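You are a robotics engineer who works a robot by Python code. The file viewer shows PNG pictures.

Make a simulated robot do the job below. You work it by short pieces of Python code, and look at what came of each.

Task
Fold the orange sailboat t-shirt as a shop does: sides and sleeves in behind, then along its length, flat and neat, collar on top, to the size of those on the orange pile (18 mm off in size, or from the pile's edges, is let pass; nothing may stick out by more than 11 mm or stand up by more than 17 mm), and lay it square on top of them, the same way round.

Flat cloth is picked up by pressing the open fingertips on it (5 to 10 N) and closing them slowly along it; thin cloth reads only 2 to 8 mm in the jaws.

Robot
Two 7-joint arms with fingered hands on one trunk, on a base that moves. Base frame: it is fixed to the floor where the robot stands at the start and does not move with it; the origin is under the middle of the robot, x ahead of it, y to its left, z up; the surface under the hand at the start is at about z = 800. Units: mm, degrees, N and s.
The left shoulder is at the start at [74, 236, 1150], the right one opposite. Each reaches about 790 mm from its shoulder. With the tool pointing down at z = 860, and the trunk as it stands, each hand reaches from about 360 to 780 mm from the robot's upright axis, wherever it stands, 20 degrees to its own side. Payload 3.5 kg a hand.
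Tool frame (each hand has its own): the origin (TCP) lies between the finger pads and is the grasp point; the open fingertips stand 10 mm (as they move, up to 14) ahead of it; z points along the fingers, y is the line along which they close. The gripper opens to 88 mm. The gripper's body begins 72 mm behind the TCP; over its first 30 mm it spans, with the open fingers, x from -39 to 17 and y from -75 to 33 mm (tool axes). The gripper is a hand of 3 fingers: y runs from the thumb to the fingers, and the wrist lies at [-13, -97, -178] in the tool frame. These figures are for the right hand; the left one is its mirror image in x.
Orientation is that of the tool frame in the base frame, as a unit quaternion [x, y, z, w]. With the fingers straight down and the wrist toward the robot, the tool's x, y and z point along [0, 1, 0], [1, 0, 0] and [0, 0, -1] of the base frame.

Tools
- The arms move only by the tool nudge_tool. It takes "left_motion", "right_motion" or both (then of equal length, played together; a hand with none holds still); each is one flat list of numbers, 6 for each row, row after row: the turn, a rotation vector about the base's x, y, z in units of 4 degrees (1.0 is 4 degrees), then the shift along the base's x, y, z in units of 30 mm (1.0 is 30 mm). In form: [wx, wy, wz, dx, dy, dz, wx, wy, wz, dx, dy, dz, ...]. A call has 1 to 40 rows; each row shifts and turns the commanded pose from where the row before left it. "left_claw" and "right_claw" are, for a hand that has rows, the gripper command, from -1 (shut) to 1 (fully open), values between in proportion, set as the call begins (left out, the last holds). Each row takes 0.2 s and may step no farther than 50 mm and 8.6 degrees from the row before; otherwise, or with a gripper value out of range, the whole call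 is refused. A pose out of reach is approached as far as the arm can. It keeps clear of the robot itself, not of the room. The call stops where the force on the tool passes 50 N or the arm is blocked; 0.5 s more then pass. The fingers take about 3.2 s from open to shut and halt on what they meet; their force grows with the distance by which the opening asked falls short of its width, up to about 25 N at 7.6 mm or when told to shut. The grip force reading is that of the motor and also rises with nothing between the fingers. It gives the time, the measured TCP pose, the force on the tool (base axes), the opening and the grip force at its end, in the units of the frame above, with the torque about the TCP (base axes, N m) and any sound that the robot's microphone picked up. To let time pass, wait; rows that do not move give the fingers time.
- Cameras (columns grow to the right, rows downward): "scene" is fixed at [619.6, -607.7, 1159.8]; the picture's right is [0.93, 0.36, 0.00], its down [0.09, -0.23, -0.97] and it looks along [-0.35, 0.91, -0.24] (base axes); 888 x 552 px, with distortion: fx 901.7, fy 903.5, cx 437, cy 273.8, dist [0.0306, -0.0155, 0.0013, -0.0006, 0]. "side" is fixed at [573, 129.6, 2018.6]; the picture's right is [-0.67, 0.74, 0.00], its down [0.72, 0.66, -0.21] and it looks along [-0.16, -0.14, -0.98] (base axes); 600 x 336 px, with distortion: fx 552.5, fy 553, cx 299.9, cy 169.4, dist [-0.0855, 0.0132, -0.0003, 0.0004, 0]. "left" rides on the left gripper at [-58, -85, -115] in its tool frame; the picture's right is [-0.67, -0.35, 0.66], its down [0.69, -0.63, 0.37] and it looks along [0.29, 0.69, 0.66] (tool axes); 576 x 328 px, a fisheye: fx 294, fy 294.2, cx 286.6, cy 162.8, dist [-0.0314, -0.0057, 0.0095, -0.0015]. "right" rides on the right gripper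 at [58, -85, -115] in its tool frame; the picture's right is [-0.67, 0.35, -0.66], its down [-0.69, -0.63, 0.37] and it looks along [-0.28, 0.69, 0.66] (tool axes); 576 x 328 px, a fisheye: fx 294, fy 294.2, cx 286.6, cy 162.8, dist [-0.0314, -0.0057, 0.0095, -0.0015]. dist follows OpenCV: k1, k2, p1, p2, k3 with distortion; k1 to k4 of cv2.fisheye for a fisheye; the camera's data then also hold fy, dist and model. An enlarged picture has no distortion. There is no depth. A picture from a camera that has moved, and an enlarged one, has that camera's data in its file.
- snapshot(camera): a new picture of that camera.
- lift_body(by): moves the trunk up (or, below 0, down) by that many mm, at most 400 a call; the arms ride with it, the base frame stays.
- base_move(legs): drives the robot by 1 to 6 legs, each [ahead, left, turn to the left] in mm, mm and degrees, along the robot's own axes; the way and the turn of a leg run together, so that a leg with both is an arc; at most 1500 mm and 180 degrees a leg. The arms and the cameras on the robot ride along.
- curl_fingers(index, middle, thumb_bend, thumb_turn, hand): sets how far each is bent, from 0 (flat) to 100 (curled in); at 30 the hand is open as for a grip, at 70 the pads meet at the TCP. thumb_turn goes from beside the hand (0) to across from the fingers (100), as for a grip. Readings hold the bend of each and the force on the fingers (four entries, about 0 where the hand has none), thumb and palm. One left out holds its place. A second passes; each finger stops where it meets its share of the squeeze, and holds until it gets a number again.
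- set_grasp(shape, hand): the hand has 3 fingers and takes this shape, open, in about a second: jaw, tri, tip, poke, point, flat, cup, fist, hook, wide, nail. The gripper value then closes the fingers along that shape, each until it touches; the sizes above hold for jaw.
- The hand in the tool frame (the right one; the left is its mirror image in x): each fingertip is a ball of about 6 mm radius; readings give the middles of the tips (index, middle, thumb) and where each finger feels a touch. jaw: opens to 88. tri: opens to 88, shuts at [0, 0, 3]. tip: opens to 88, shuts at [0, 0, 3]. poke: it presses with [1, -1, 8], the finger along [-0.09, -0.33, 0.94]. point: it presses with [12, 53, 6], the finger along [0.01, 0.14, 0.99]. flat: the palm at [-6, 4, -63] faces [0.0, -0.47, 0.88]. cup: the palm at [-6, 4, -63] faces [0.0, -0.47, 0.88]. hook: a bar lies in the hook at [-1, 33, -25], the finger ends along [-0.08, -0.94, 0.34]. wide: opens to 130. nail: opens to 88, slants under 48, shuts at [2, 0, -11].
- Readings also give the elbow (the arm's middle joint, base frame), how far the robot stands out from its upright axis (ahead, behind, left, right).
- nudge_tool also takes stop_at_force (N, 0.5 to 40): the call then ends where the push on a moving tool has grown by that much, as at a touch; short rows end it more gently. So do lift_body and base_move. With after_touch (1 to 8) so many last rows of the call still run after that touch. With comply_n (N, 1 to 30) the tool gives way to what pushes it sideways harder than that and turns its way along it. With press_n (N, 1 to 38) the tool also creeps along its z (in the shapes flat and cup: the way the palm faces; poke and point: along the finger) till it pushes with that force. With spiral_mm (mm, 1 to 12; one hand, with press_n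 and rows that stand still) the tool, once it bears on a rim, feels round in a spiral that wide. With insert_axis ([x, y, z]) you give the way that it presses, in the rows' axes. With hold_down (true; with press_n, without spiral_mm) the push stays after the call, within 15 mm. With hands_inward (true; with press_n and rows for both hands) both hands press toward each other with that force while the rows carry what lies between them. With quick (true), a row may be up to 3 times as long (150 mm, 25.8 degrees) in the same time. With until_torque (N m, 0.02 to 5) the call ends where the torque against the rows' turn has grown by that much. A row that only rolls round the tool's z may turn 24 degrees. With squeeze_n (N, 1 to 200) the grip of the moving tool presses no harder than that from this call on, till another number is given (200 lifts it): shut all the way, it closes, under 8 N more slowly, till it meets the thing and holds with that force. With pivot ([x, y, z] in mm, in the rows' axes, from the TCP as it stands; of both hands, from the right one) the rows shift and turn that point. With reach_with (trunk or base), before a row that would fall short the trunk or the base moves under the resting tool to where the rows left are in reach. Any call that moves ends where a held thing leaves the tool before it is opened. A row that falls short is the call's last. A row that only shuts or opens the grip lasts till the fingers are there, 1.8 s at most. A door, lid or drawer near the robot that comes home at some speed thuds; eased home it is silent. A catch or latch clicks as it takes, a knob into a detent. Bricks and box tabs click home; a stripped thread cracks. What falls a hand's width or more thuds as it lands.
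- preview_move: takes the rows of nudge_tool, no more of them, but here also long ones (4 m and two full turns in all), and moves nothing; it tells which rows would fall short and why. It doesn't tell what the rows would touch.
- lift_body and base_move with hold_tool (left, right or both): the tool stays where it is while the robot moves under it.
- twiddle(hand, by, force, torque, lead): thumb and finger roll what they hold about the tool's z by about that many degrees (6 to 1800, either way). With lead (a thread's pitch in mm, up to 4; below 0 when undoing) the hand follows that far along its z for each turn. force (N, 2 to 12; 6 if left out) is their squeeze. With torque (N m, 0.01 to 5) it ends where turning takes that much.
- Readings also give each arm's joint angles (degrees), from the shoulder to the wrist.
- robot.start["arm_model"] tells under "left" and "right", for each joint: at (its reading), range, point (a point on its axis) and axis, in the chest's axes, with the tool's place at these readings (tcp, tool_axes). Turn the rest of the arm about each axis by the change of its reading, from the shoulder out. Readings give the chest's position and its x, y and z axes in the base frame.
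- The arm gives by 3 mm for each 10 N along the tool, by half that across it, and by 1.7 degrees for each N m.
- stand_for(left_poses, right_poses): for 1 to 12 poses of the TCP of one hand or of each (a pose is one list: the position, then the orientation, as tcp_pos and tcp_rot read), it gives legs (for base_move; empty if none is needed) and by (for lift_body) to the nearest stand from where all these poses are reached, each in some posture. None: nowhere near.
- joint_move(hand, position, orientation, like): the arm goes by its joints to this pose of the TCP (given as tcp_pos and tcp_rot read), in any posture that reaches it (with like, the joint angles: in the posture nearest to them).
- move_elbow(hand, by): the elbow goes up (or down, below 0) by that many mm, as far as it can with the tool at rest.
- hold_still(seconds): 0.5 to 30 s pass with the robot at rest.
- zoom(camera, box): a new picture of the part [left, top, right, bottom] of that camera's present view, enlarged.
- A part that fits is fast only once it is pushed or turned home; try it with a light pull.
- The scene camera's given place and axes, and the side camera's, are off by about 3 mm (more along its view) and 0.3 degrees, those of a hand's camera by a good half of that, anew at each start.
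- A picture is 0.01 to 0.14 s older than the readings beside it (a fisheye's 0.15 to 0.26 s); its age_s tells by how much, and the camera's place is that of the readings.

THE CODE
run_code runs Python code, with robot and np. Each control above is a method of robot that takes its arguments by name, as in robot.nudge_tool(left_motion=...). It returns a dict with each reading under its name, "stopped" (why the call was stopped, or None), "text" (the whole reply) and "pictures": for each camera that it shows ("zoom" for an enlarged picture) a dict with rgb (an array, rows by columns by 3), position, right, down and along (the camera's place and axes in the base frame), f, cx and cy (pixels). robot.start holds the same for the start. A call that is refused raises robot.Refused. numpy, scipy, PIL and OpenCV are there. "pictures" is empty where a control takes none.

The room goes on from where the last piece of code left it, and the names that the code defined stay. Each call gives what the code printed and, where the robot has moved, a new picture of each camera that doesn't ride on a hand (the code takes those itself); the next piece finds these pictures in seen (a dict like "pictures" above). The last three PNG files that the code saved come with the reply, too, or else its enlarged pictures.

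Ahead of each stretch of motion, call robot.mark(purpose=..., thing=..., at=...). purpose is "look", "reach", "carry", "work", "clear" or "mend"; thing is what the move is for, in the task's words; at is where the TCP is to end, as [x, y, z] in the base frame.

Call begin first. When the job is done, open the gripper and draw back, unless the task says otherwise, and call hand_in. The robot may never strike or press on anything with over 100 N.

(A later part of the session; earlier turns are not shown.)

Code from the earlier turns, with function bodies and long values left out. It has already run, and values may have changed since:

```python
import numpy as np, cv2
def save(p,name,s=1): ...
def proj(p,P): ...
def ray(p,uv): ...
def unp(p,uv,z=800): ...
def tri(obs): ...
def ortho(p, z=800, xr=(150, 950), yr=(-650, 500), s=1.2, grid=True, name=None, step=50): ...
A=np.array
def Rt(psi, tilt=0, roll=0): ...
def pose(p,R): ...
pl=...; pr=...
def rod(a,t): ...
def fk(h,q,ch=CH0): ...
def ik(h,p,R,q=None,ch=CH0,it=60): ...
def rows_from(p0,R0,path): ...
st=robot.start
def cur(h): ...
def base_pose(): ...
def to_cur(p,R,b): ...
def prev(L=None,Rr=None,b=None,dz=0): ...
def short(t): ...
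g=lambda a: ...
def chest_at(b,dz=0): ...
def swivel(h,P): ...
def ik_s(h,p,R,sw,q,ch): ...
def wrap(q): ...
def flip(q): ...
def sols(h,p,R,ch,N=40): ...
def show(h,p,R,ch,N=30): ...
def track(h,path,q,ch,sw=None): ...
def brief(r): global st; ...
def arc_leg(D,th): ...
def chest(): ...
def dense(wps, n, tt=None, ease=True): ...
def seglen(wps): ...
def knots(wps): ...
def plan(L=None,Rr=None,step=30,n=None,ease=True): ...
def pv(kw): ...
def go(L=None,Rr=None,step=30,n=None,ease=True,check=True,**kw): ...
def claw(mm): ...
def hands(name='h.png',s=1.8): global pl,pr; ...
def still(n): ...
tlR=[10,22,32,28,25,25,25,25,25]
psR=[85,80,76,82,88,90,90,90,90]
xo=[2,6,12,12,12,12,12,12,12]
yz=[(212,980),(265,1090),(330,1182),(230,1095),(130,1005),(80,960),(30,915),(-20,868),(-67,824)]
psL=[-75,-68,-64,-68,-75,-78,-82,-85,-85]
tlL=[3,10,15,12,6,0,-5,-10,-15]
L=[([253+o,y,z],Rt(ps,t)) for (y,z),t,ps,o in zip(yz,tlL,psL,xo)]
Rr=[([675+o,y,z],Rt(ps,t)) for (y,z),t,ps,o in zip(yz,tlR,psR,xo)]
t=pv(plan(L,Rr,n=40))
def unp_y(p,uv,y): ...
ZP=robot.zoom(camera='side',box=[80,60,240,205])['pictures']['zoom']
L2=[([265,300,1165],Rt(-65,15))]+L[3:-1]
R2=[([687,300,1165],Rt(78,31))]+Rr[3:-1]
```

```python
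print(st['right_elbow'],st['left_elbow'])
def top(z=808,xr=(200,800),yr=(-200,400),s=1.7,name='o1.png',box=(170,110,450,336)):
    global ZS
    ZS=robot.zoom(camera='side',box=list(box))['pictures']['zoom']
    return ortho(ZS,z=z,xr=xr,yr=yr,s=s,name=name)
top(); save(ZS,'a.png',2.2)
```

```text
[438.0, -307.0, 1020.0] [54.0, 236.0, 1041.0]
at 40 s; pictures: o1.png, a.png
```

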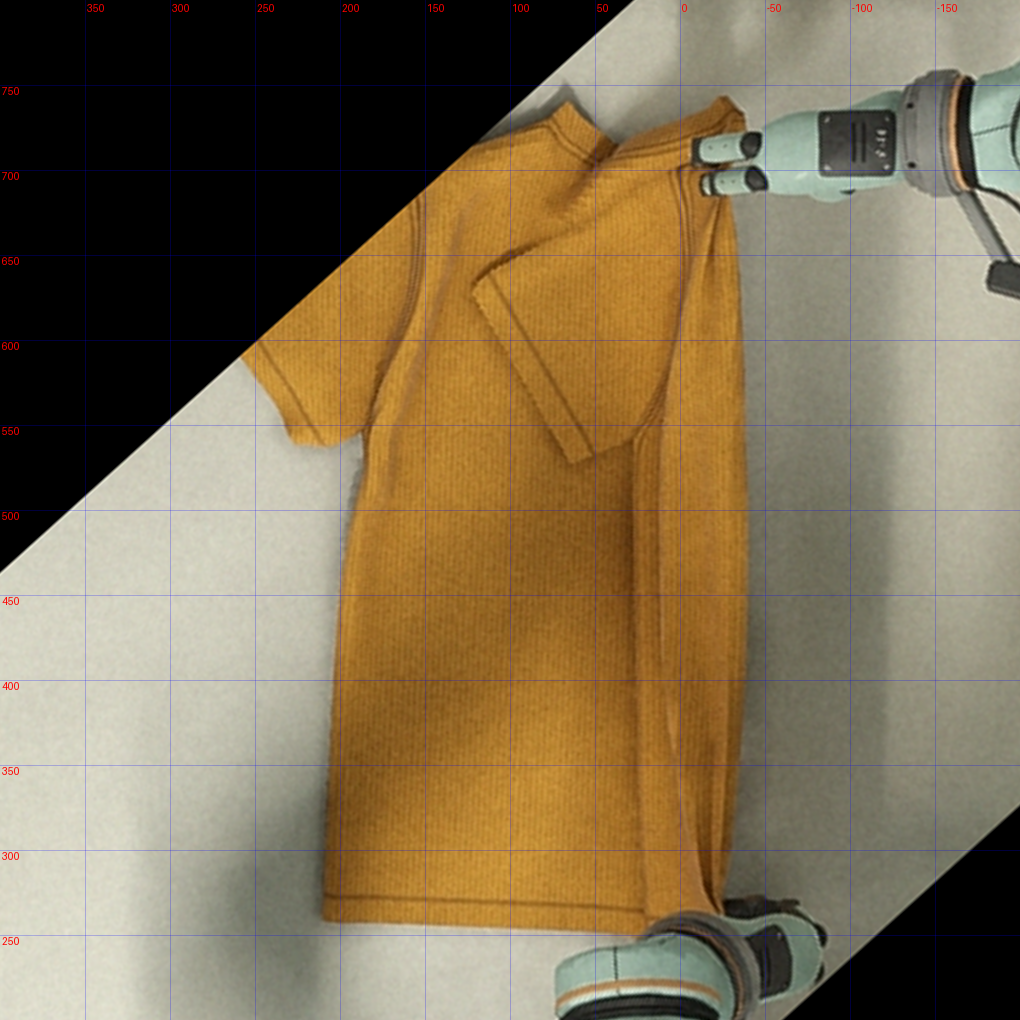

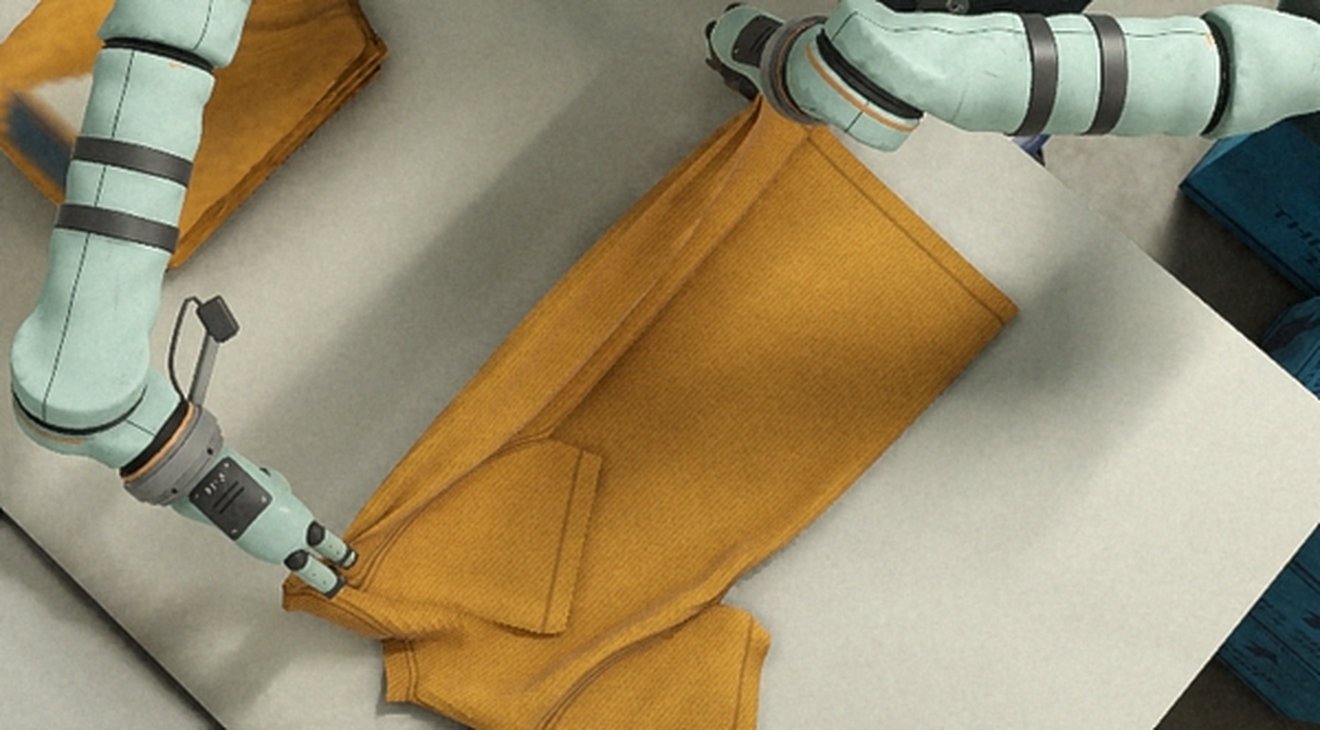

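```python
z=robot.zoom(camera='side',box=[180,230,360,336])['pictures']['zoom']; save(z,'a.png',2.2)
for yend,xe,ps,tl_ in ((-85,270,-85,-15),(-100,275,-85,-10),(-100,275,-95,-10),(-110,280,-90,0),(-110,280,-100,-10),(-110,270,-105,-10),(-110,280,-70,0)):
    L=[([267,-55,840],Rt(-85,-10)),([xe,yend,824],Rt(ps,tl_))]; Rr=[([689,-55,840],Rt(90,25)),([xe+422,yend,824],Rt(90,25))]
    print(yend,xe,ps,tl_,pv(plan(L,Rr,step=10)))
```

```text
-85 270 -85 -15 left rows 7, 8 : the arm would meet the robot's body, short by 7.0 mm and 1.0 degrees
-100 275 -85 -10 left rows 9, 10 : the arm would meet the robot's body, short by 9.0 mm and 0.0 degrees
-100 275 -95 -10 left rows 8, 9, 10 : the arm would meet the robot's body, short by 10.0 mm and 2.0 degrees
-110 280 -90 0 left rows 10, 11 : the arm would meet the robot's body, short by 6.0 mm and 1.0 degrees
-110 280 -100 -10 left rows 8, 9, 10, 11, 12, 13 : the arm would meet the robot's body, short by 3.0 mm and 1.0 degrees
-110 270 -105 -10 left rows 9, 10, 11, 12, 13, 14 : the arm would meet the robot's body, short by 7.0 mm and 2.0 degrees
-110 280 -70 0 every row is in reach
at 40 s; pictures: scene, side, a.png
```

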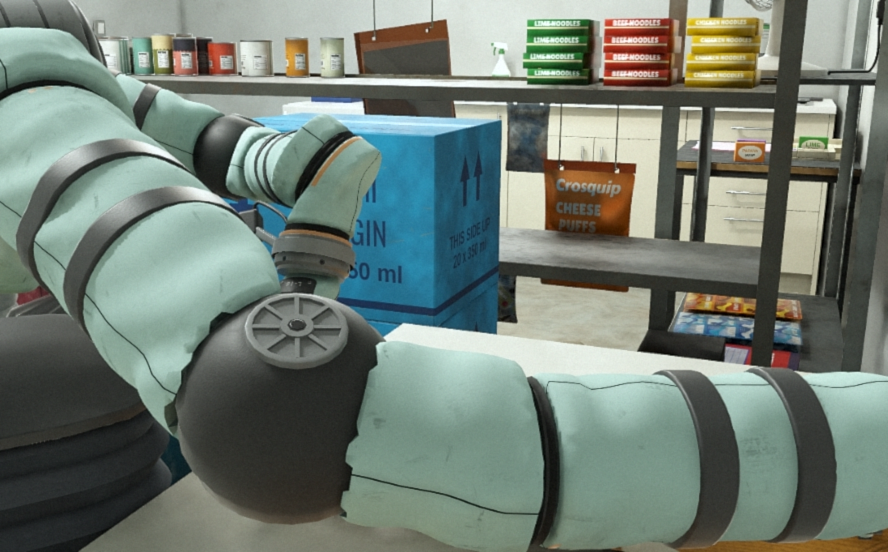

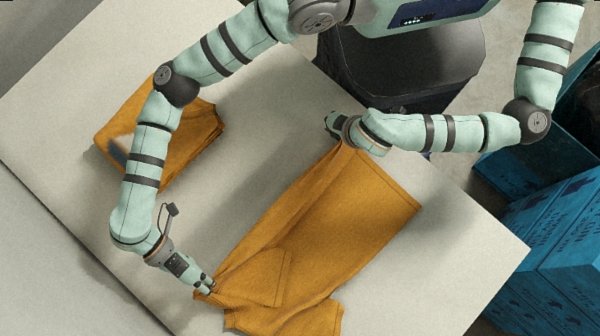

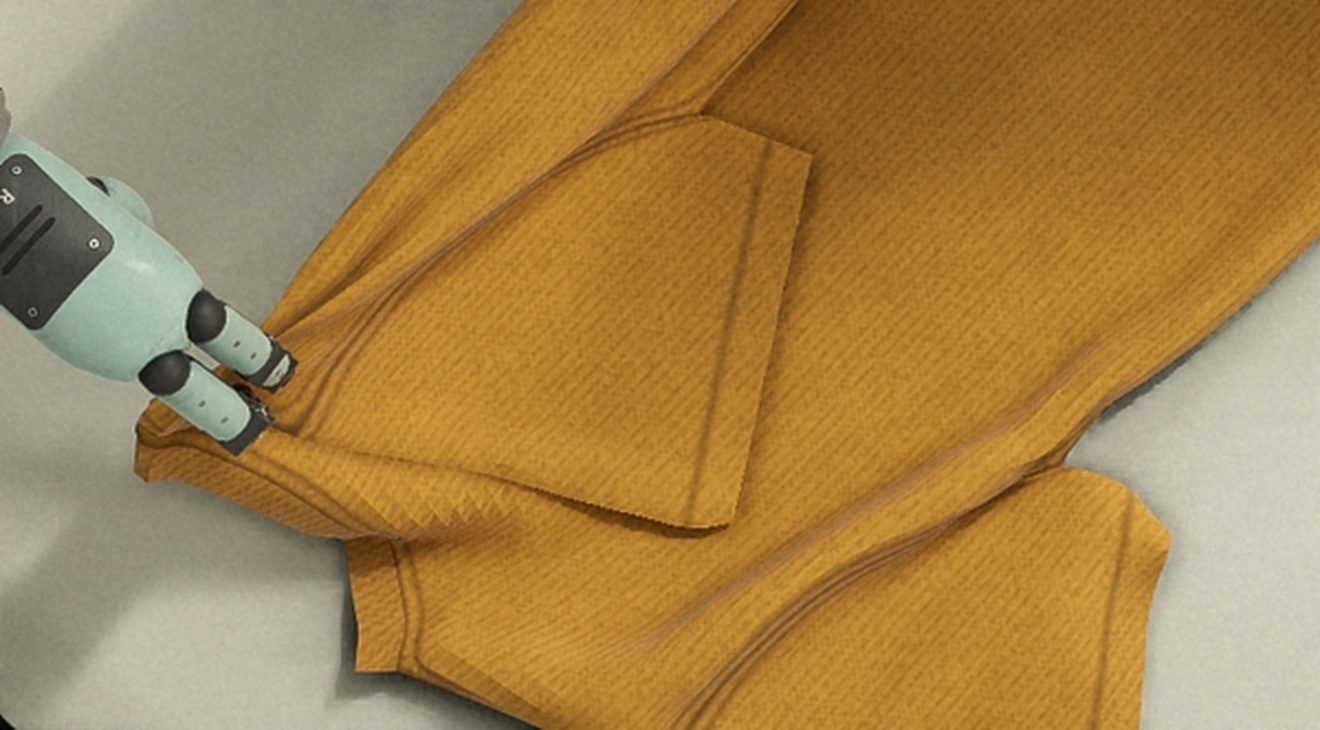

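```python
L=[([268,-65,845],Rt(-80,-8)),([273,-98,826],Rt(-72,-3))]; Rr=[([690,-65,845],Rt(90,25)),([695,-100,826],Rt(90,25))]
r=go(L,Rr,step=10)
if r:
    print(st['right_elbow']); top(); save(ZS,'a.png',2.2); hands()
```

```text
t 42.6 stopped None base [-47.2, -100.6, 54.4] chest [-32.5, -89.2, 1143.8]
  left [272.4, -98.6, 826.3] y [0.31, -0.95, -0.05] z [-0.02, 0.05, -1.0] F [-0.8, 1.2, 1.2] open 0.0 grip 25.3 q [89, -10, -87, 82, 102, -55, -6]
  right [695.5, -99.7, 826.4] y [0.0, 0.91, 0.42] z [0.0, 0.42, -0.91] F [-0.4, 2.3, 1.4] open 3.6 grip 24.9 q [11, 61, 16, 49, 145, -88, -63]
[425.0, -310.0, 999.0]
at 43 s; pictures: scene, side, o1.png, a.png, h.png
```

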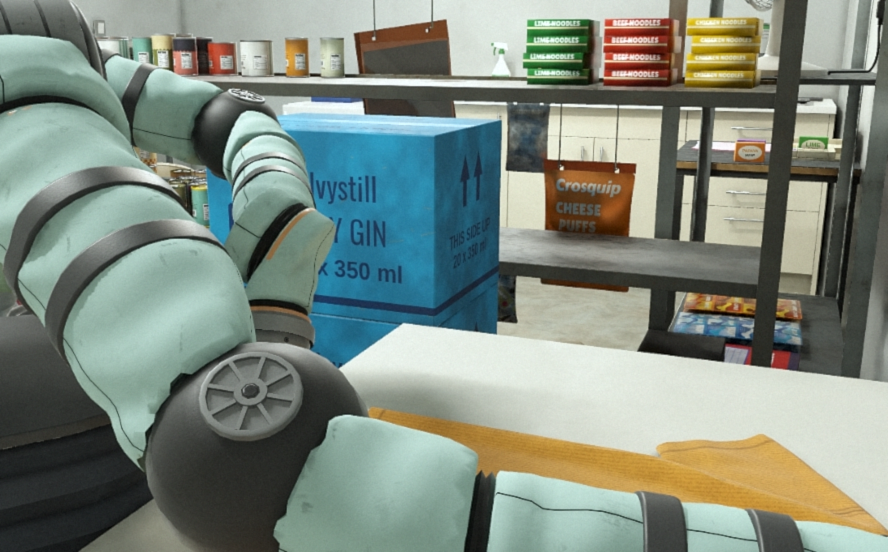

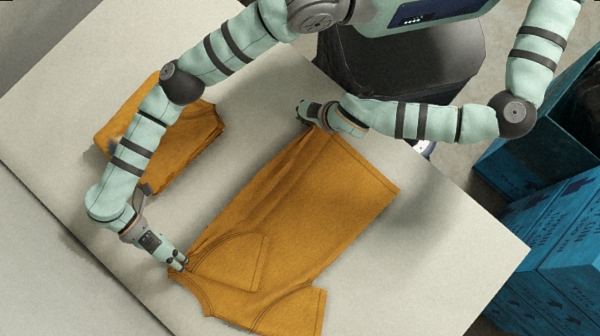

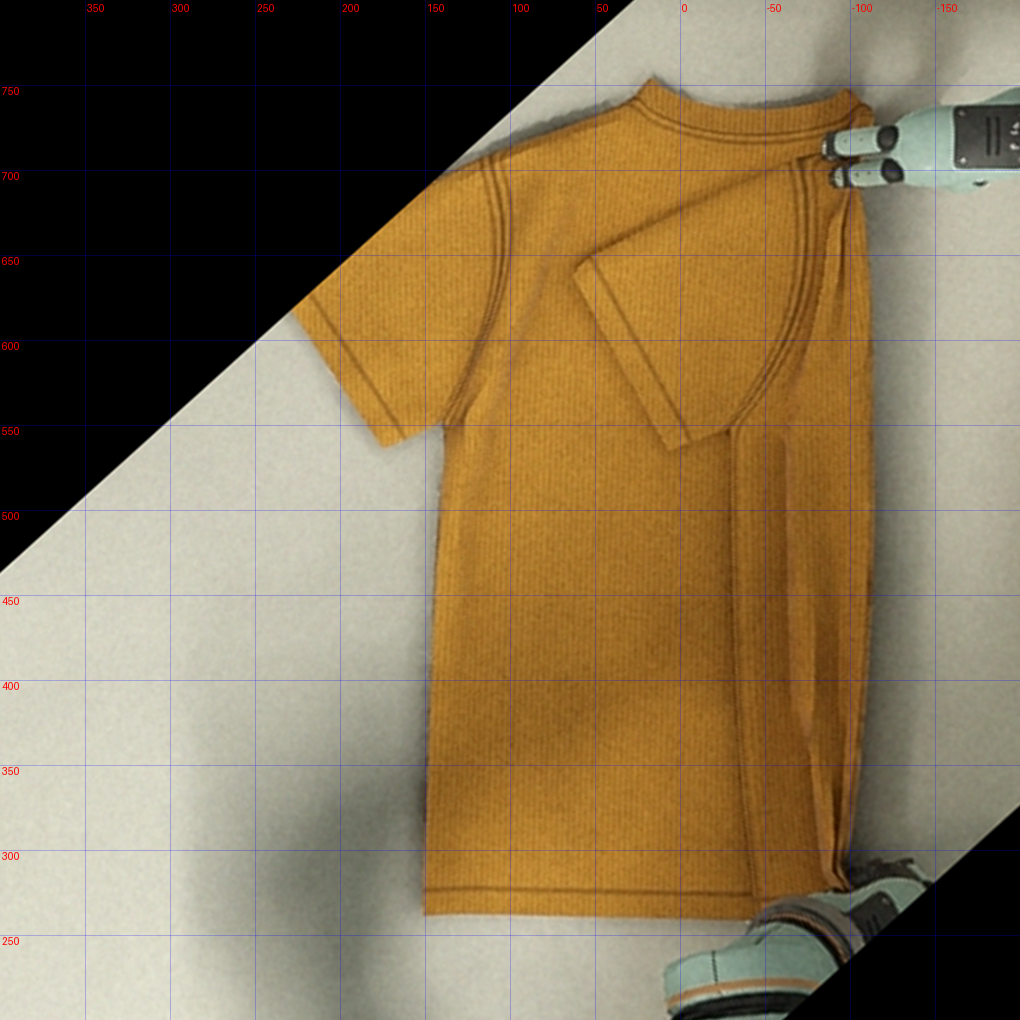

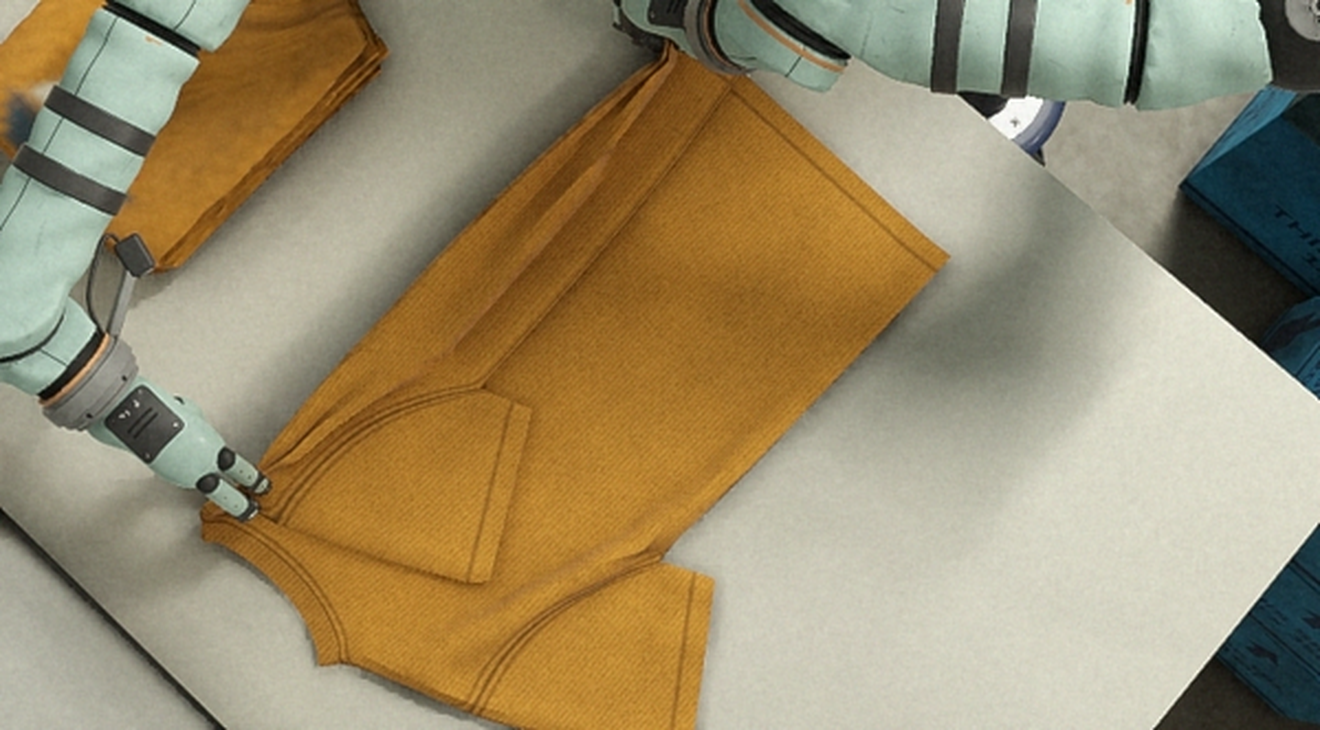

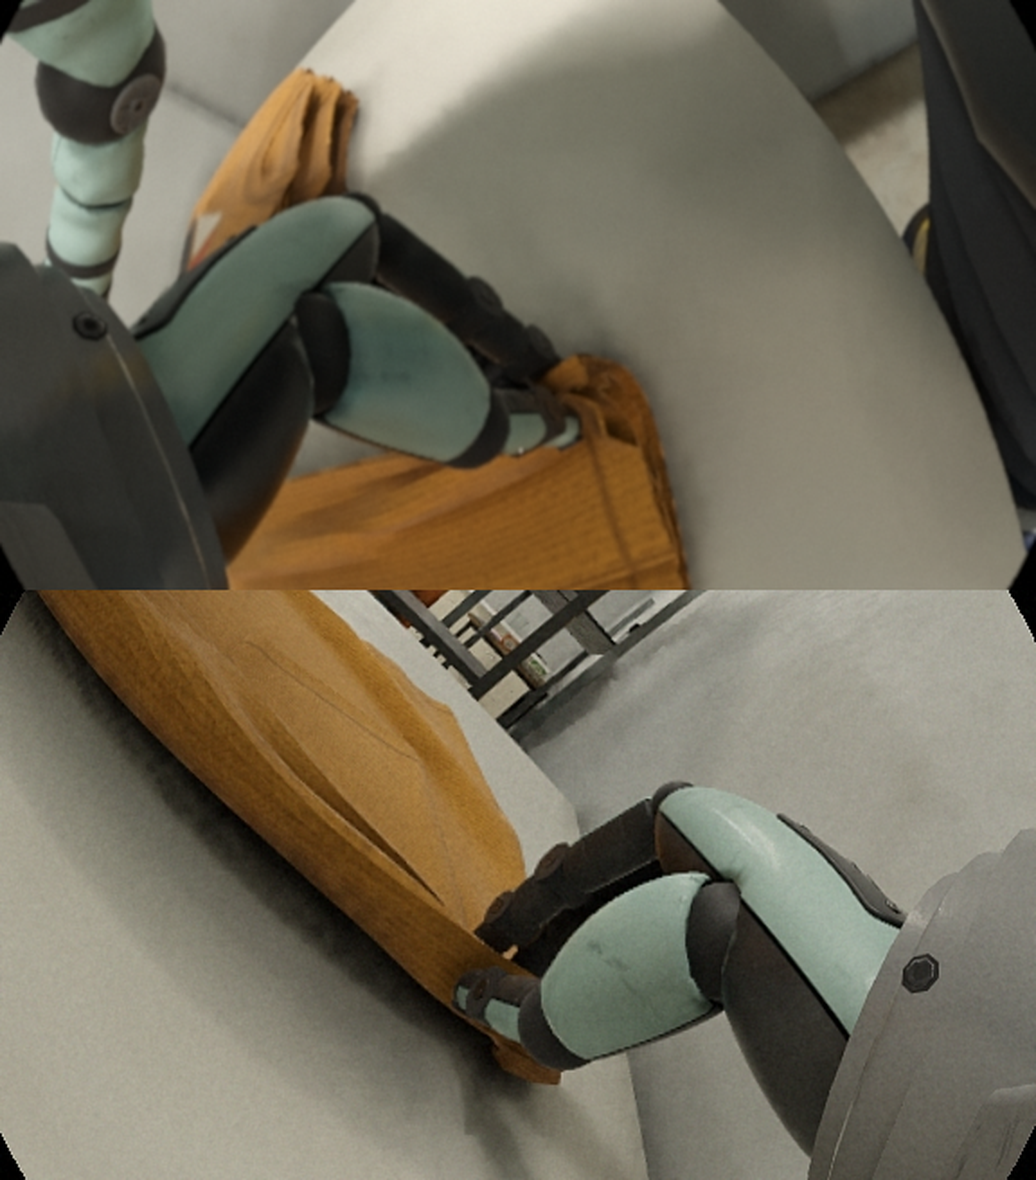

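```python
robot.mark(purpose='clear',thing='orange sailboat t-shirt, first side fold',at=[275,-95,890])
pL,RL=cur('left'); pR,RR_=cur('right')
L=[(pL+[1,-4,2],RL)]; Rr=[(pR+[0,-6,6],RR_)]
r=go(L,Rr,n=8,check=False,left_claw=claw(44),right_claw=claw(44))
L=[([276,-102,860],RL),([276,-90,895],Rt(-75))]; Rr=[([695,-110,865],Rt(90,22)),([690,-100,900],Rt(90,18))]
r=go(L,Rr,step=12)
top(); save(ZS,'a.png',2.2); hands()
```

```text
t 45.6 stopped None base [-47.2, -100.6, 54.4] chest [-32.4, -89.1, 1143.5]
  left [273.4, -103.1, 828.0] y [0.3, -0.95, -0.05] z [-0.02, 0.05, -1.0] F [-0.9, 1.3, -0.7] open 44.4 grip 0.0 q [90, -10, -87, 82, 102, -55, -6]
  right [695.6, -105.5, 831.6] y [0.0, 0.91, 0.42] z [-0.0, 0.42, -0.91] F [-0.5, 2.2, 0.3] open 43.6 grip 0.0 q [10, 60, 20, 50, 142, -90, -61]
t 47.1 stopped None base [-47.2, -100.6, 54.4] chest [-32.6, -89.0, 1143.7]
  left [275.8, -89.3, 895.2] y [0.26, -0.97, 0.0] z [0.0, -0.0, -1.0] F [-3.0, 0.4, -0.7] open 44.4 grip 0.1 q [104, -4, -86, 87, 117, -48, -14]
  right [689.6, -99.9, 900.7] y [0.0, 0.95, 0.31] z [0.0, 0.31, -0.95] F [-1.3, 0.1, -1.2] open 43.6 grip 0.0 q [4, 69, 21, 65, 140, -86, -47]
at 47 s; pictures: scene, side, o1.png, a.png, h.png
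```

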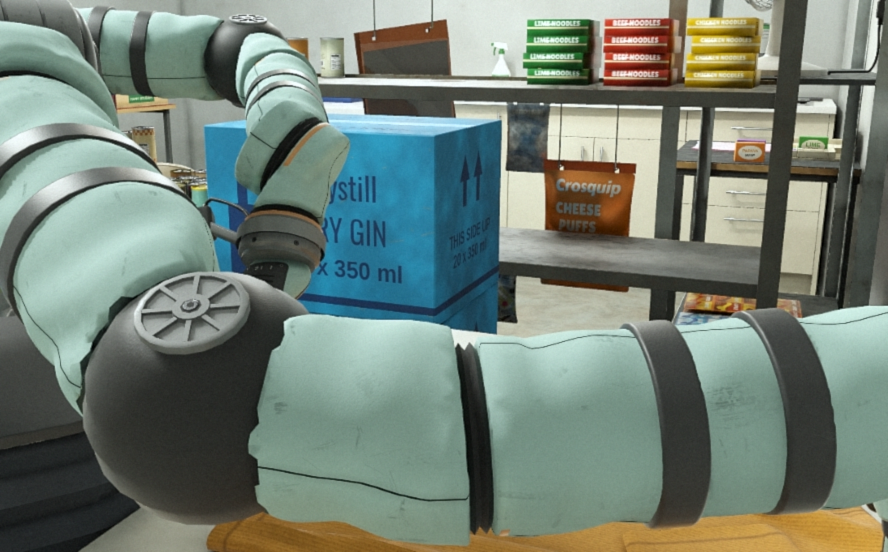

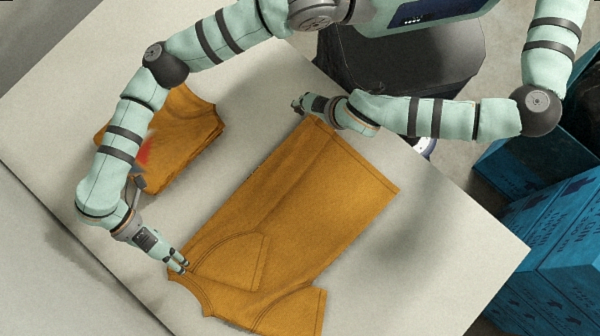

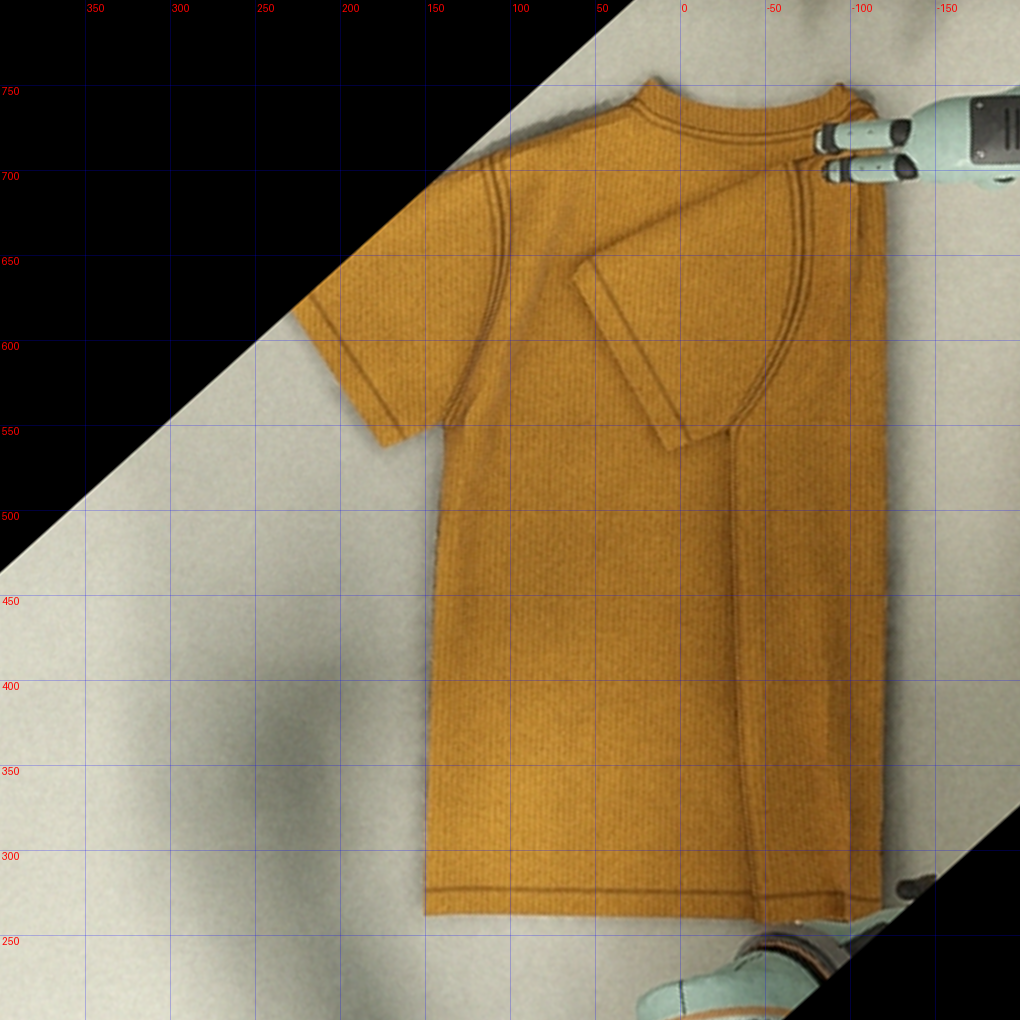

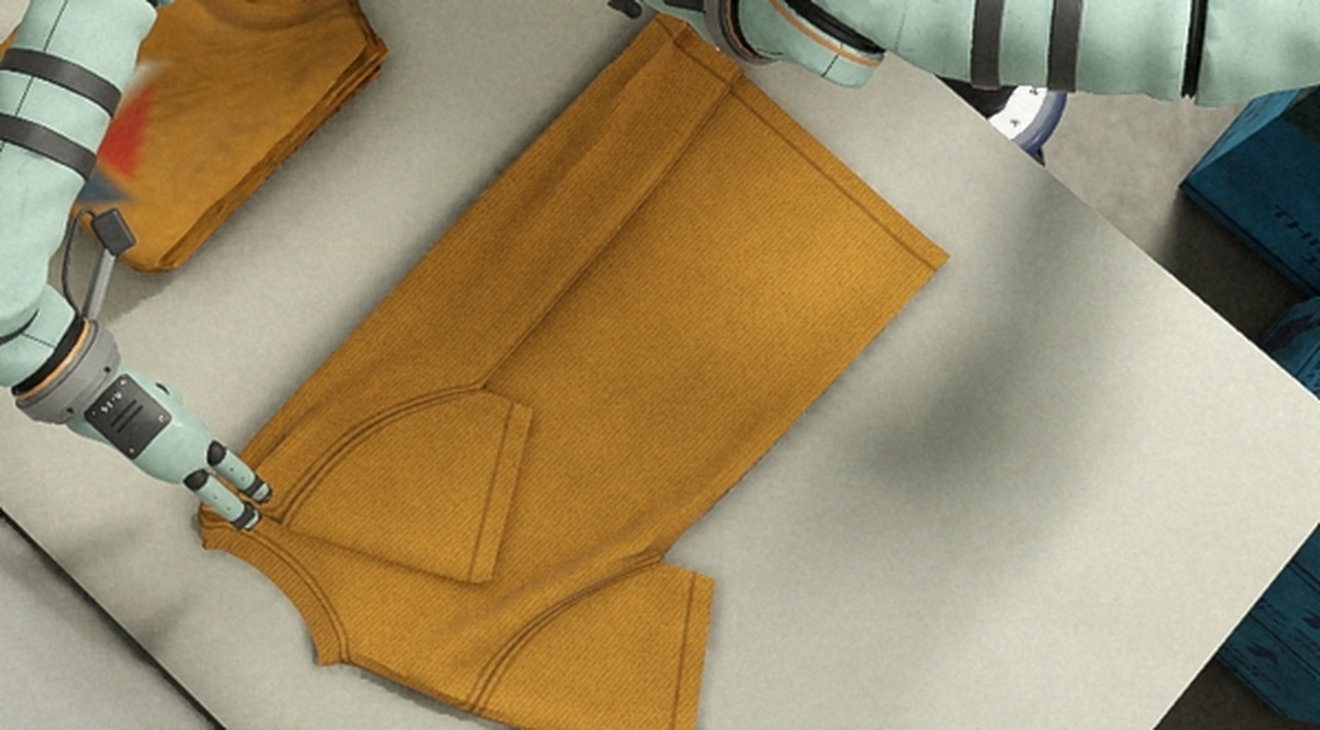

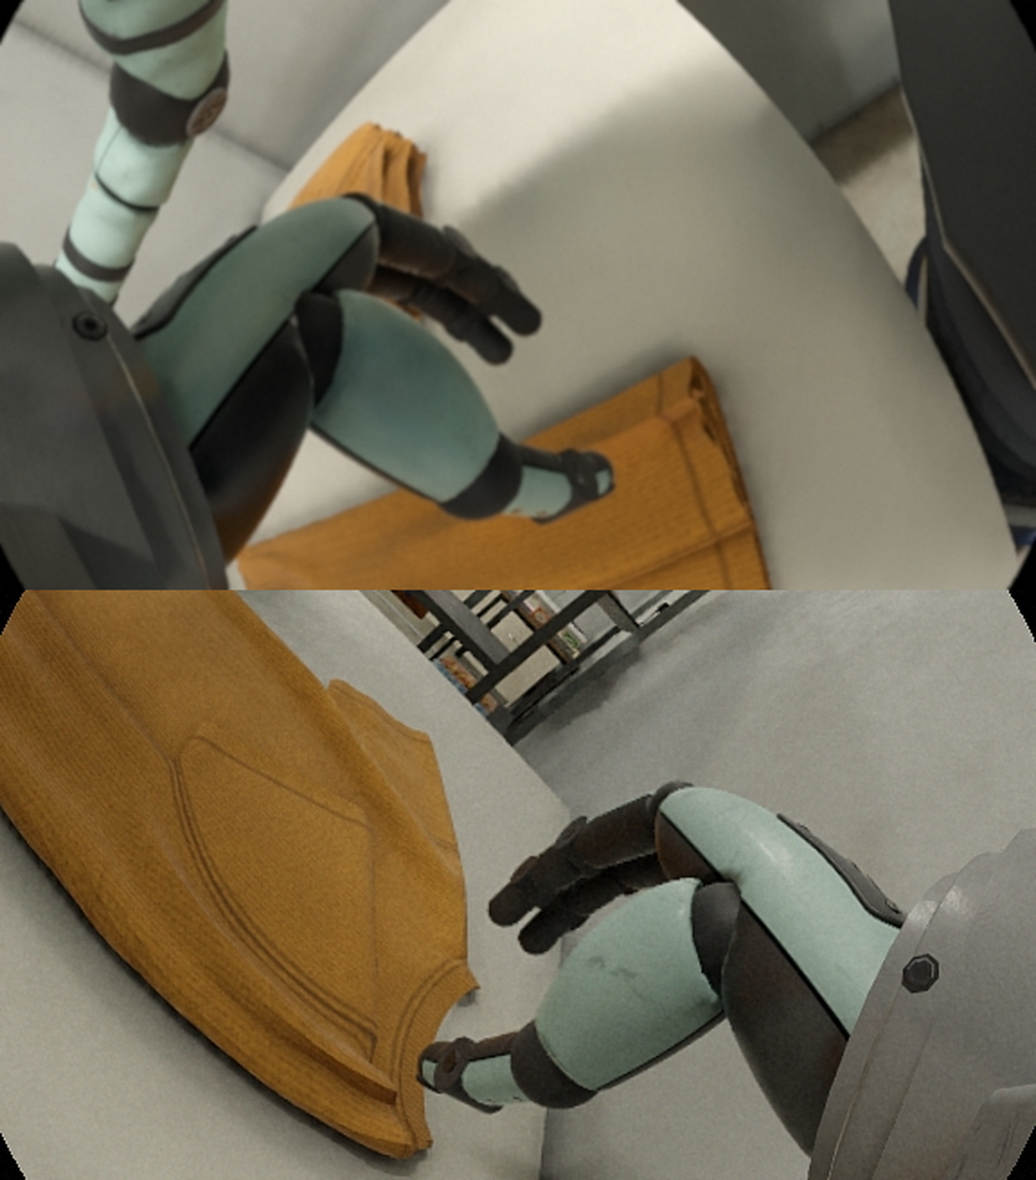

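```python
z1=robot.zoom(camera='left',box=[340,185,440,285])['pictures']['zoom']
z2=robot.zoom(camera='right',box=[160,220,270,328])['pictures']['zoom']
save(np.hstack([z1['rgb'],z2['rgb']]),'a.png',1.3)
z3=robot.zoom(camera='side',box=[150,230,260,320])['pictures']['zoom']
z4=robot.zoom(camera='side',box=[275,100,375,170])['pictures']['zoom']
save(np.vstack([z3['rgb'],z4['rgb']]),'b.png',1.8)
z5=robot.zoom(camera='scene',box=[190,470,390,552])['pictures']['zoom']; save(z5,'c.png',1.2)
```

```text
at 47 s; pictures: a.png, b.png, c.png
```

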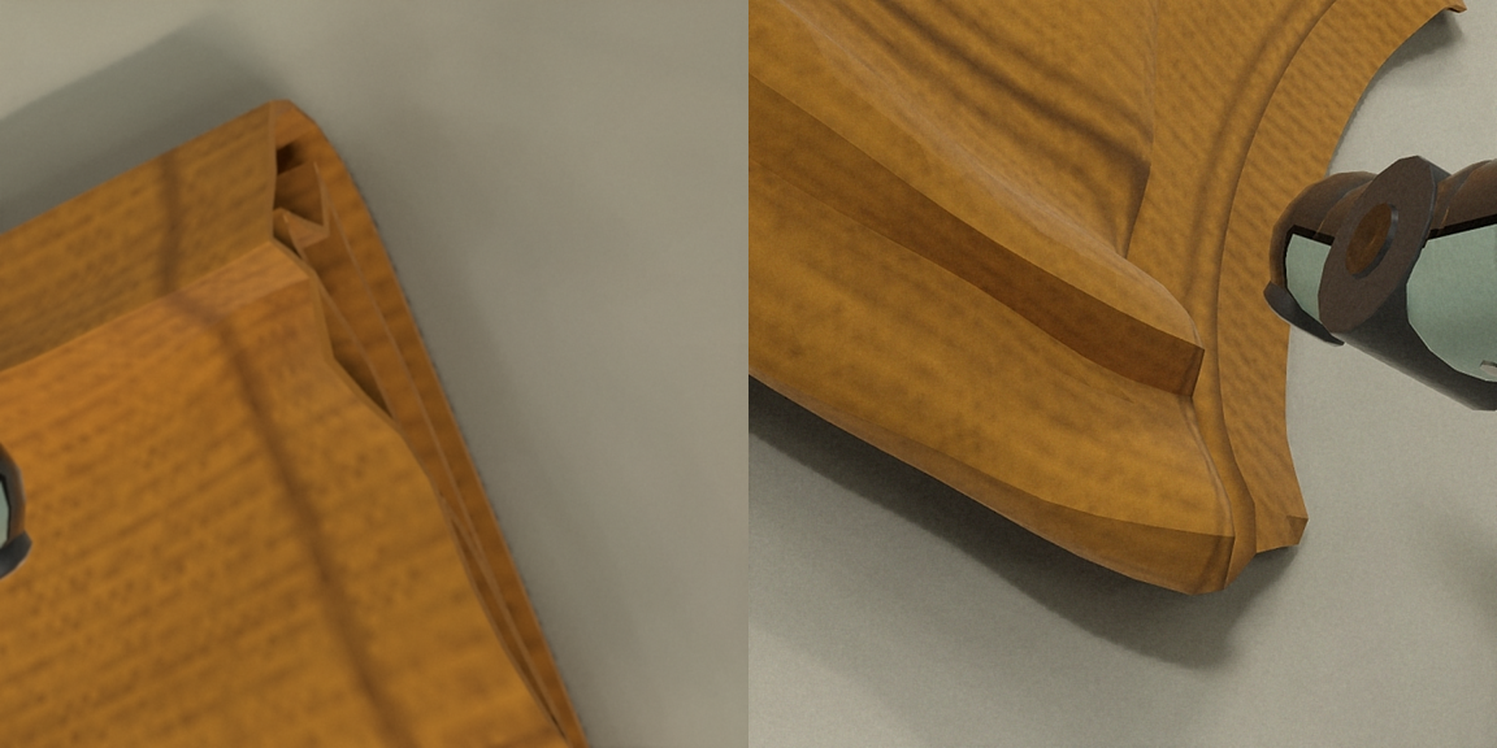

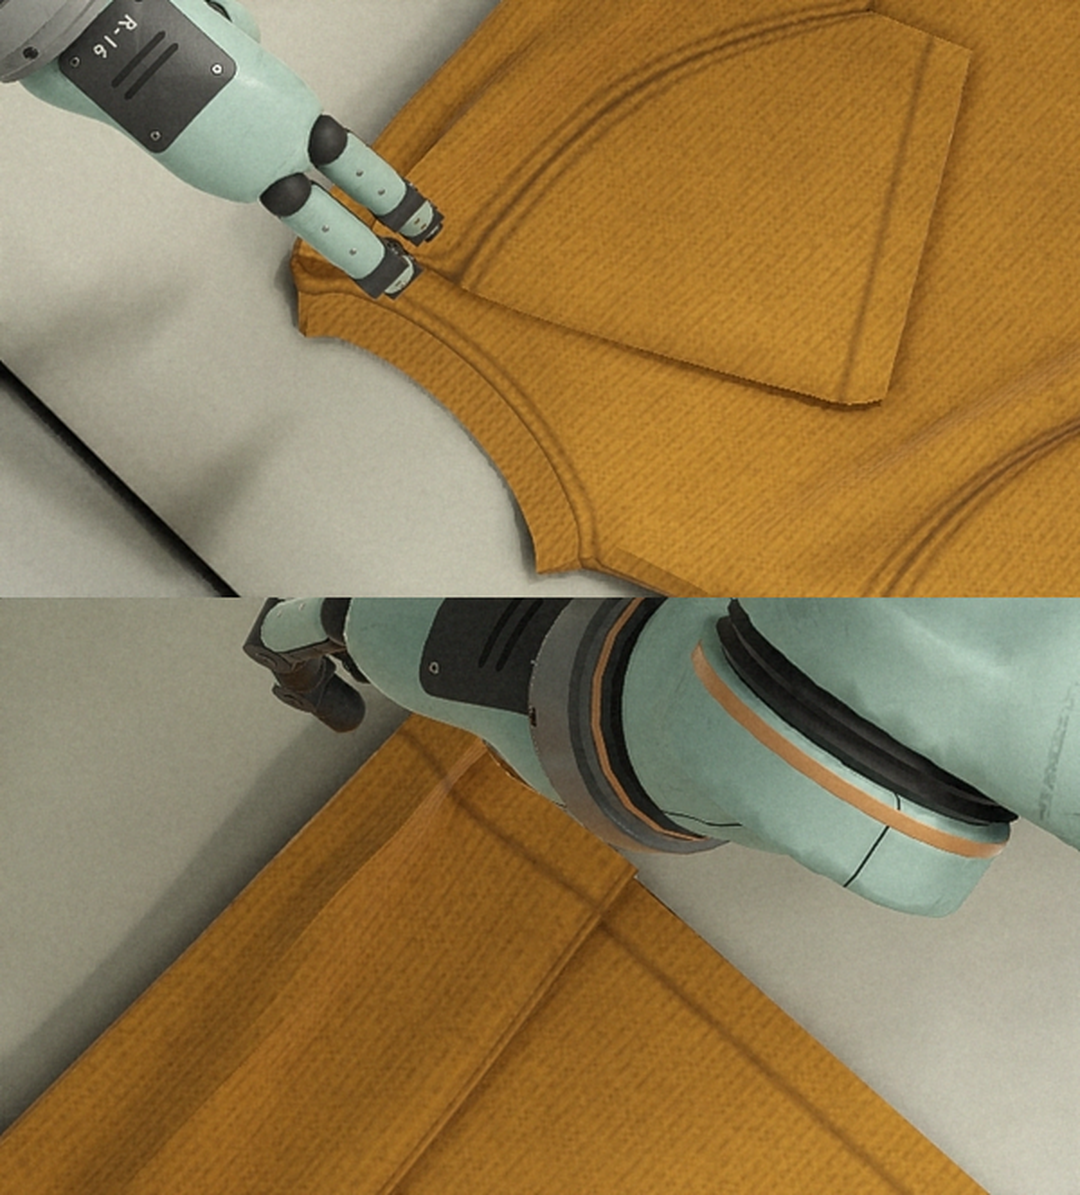

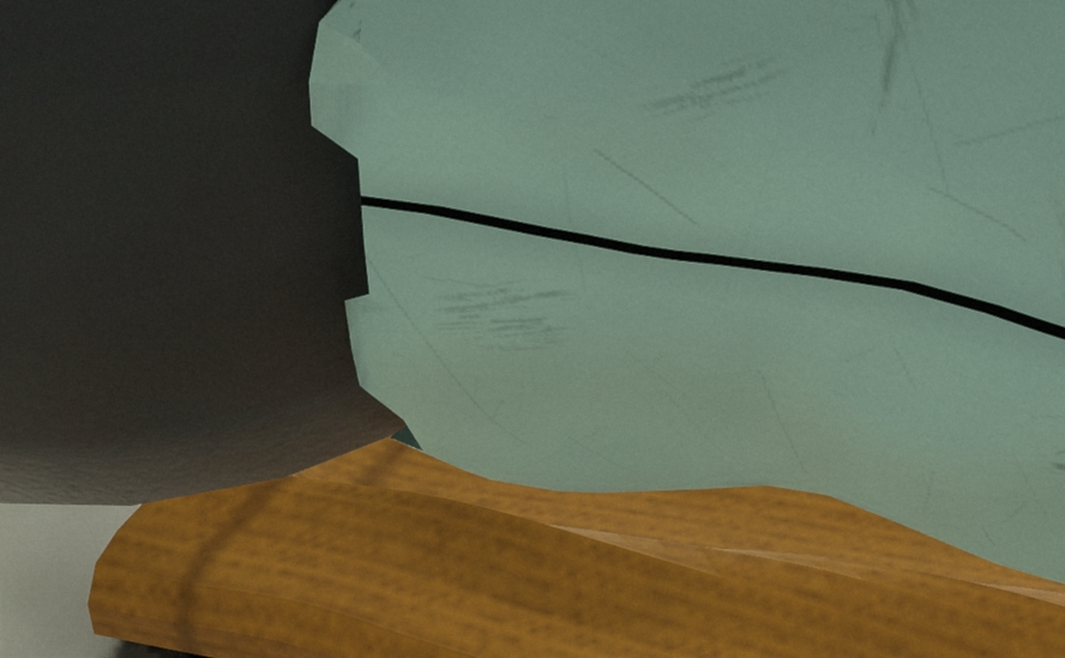

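```python
a=ortho(z3,z=811,xr=(620,780),yr=(-150,50),s=3.5,step=20); b=ortho(z4,z=811,xr=(230,390),yr=(-150,50),s=3.5,step=20)
c=ortho(pr,z=811,xr=(620,780),yr=(-150,50),s=3.5,step=20); d=ortho(pl,z=811,xr=(230,390),yr=(-150,50),s=3.5,step=20)
save(np.vstack([np.hstack([a,c]),np.hstack([b,d])]),'o1.png')
print(st['left_fingertips'],st['right_fingertips'])
```

```text
[[-5.5, 27.4, 2.9], [9.9, 28.6, 2.4], [-0.4, -29.2, 1.9]] [[5.3, 28.4, 4.1], [-10.3, 28.2, 2.5], [0.0, -29.2, 3.3]]
at 47 s; pictures: o1.png
```

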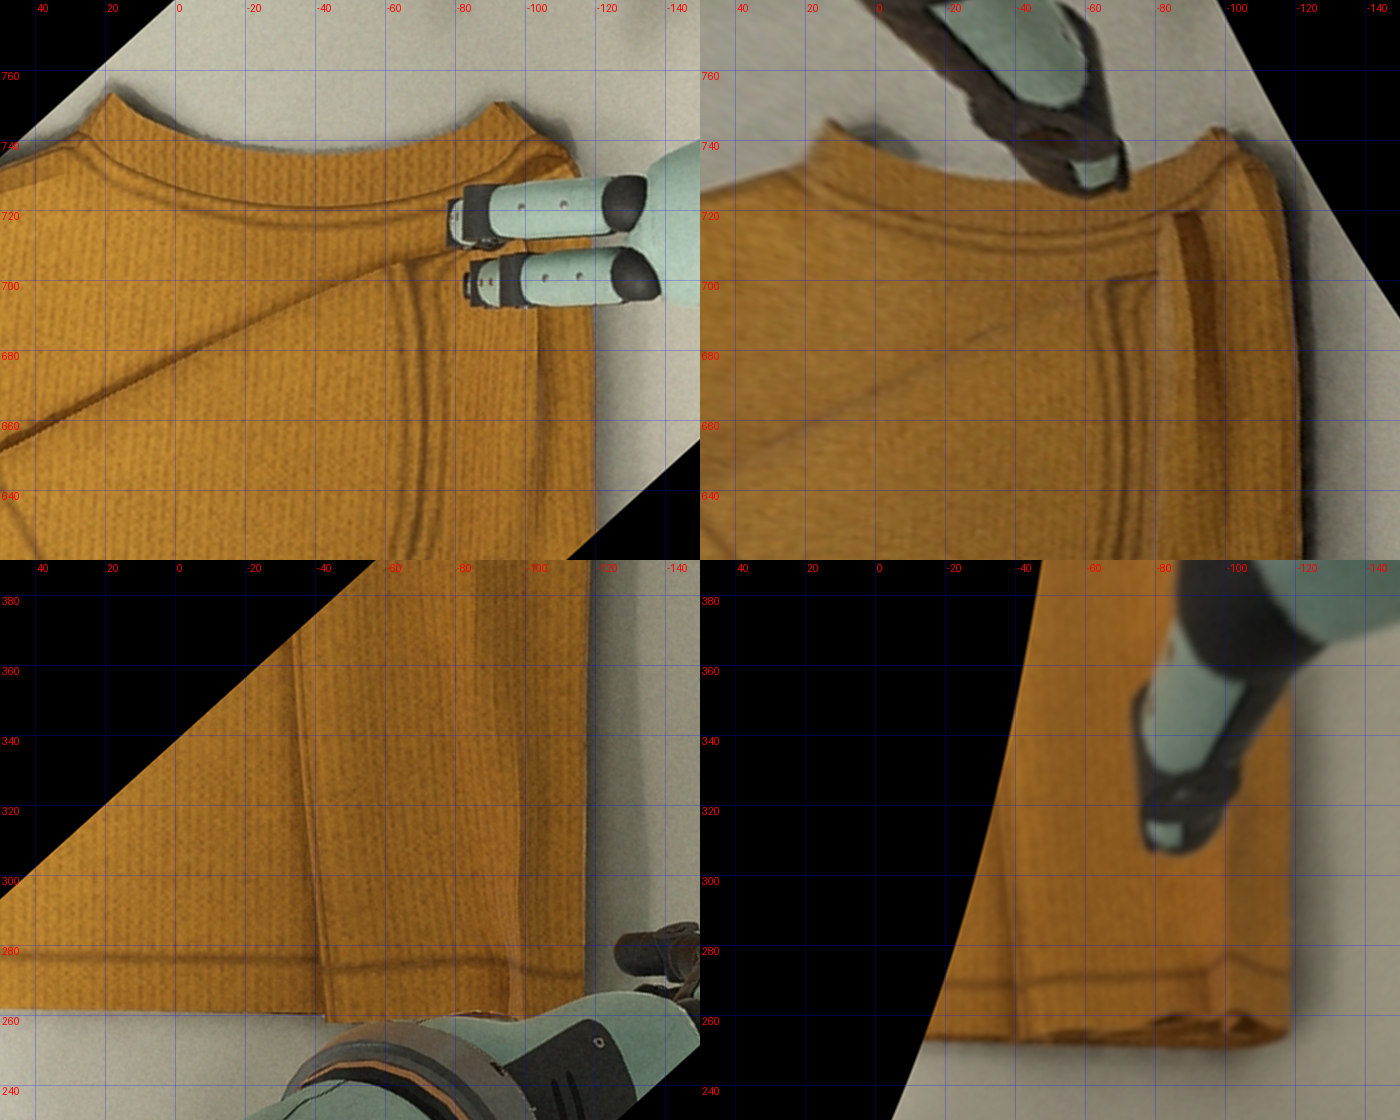

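```python
def tips(h):
    p,R=cur(h); return (p+R.apply(A(st[h+'_fingertips'],float))).round(1).tolist()
robot.mark(purpose='work',thing='orange sailboat t-shirt: smooth the first side fold outward',at=[277,-76,812])
RLs=Rt(-85,4); RRs=Rt(86,-3)
r=go(L=[([277,-66,850],RLs),([277,-63,822],RLs)],Rr=[([701,-73,850],Rt(86,2)),([702,-70,822],RRs)],step=14,left_claw=claw(58),right_claw=claw(52))
print(tips('left'),tips('right'))
```

```text
t 49.3 stopped None base [-47.2, -100.6, 54.4] chest [-32.5, -88.8, 1143.6]
  left [276.9, -64.1, 821.7] y [0.09, -0.99, 0.06] z [0.01, -0.06, -1.0] F [-1.0, 0.2, 2.0] open 57.2 grip 0.1 q [87, -5, -87, 77, 122, -57, -38]
  right [702.4, -70.5, 821.9] y [0.07, 1.0, -0.05] z [-0.01, -0.05, -1.0] F [0.1, 0.0, -0.1] open 52.8 grip 0.1 q [20, 68, -1, 59, 119, -81, -37]
[[275.1, -100.1, 820.9], [290.3, -97.6, 821.1], [272.8, -28.3, 816.4]] [[699.5, -38.2, 815.7], [712.8, -39.7, 817.2], [700.6, -103.5, 819.4]]
at 49 s; pictures: scene, side
```

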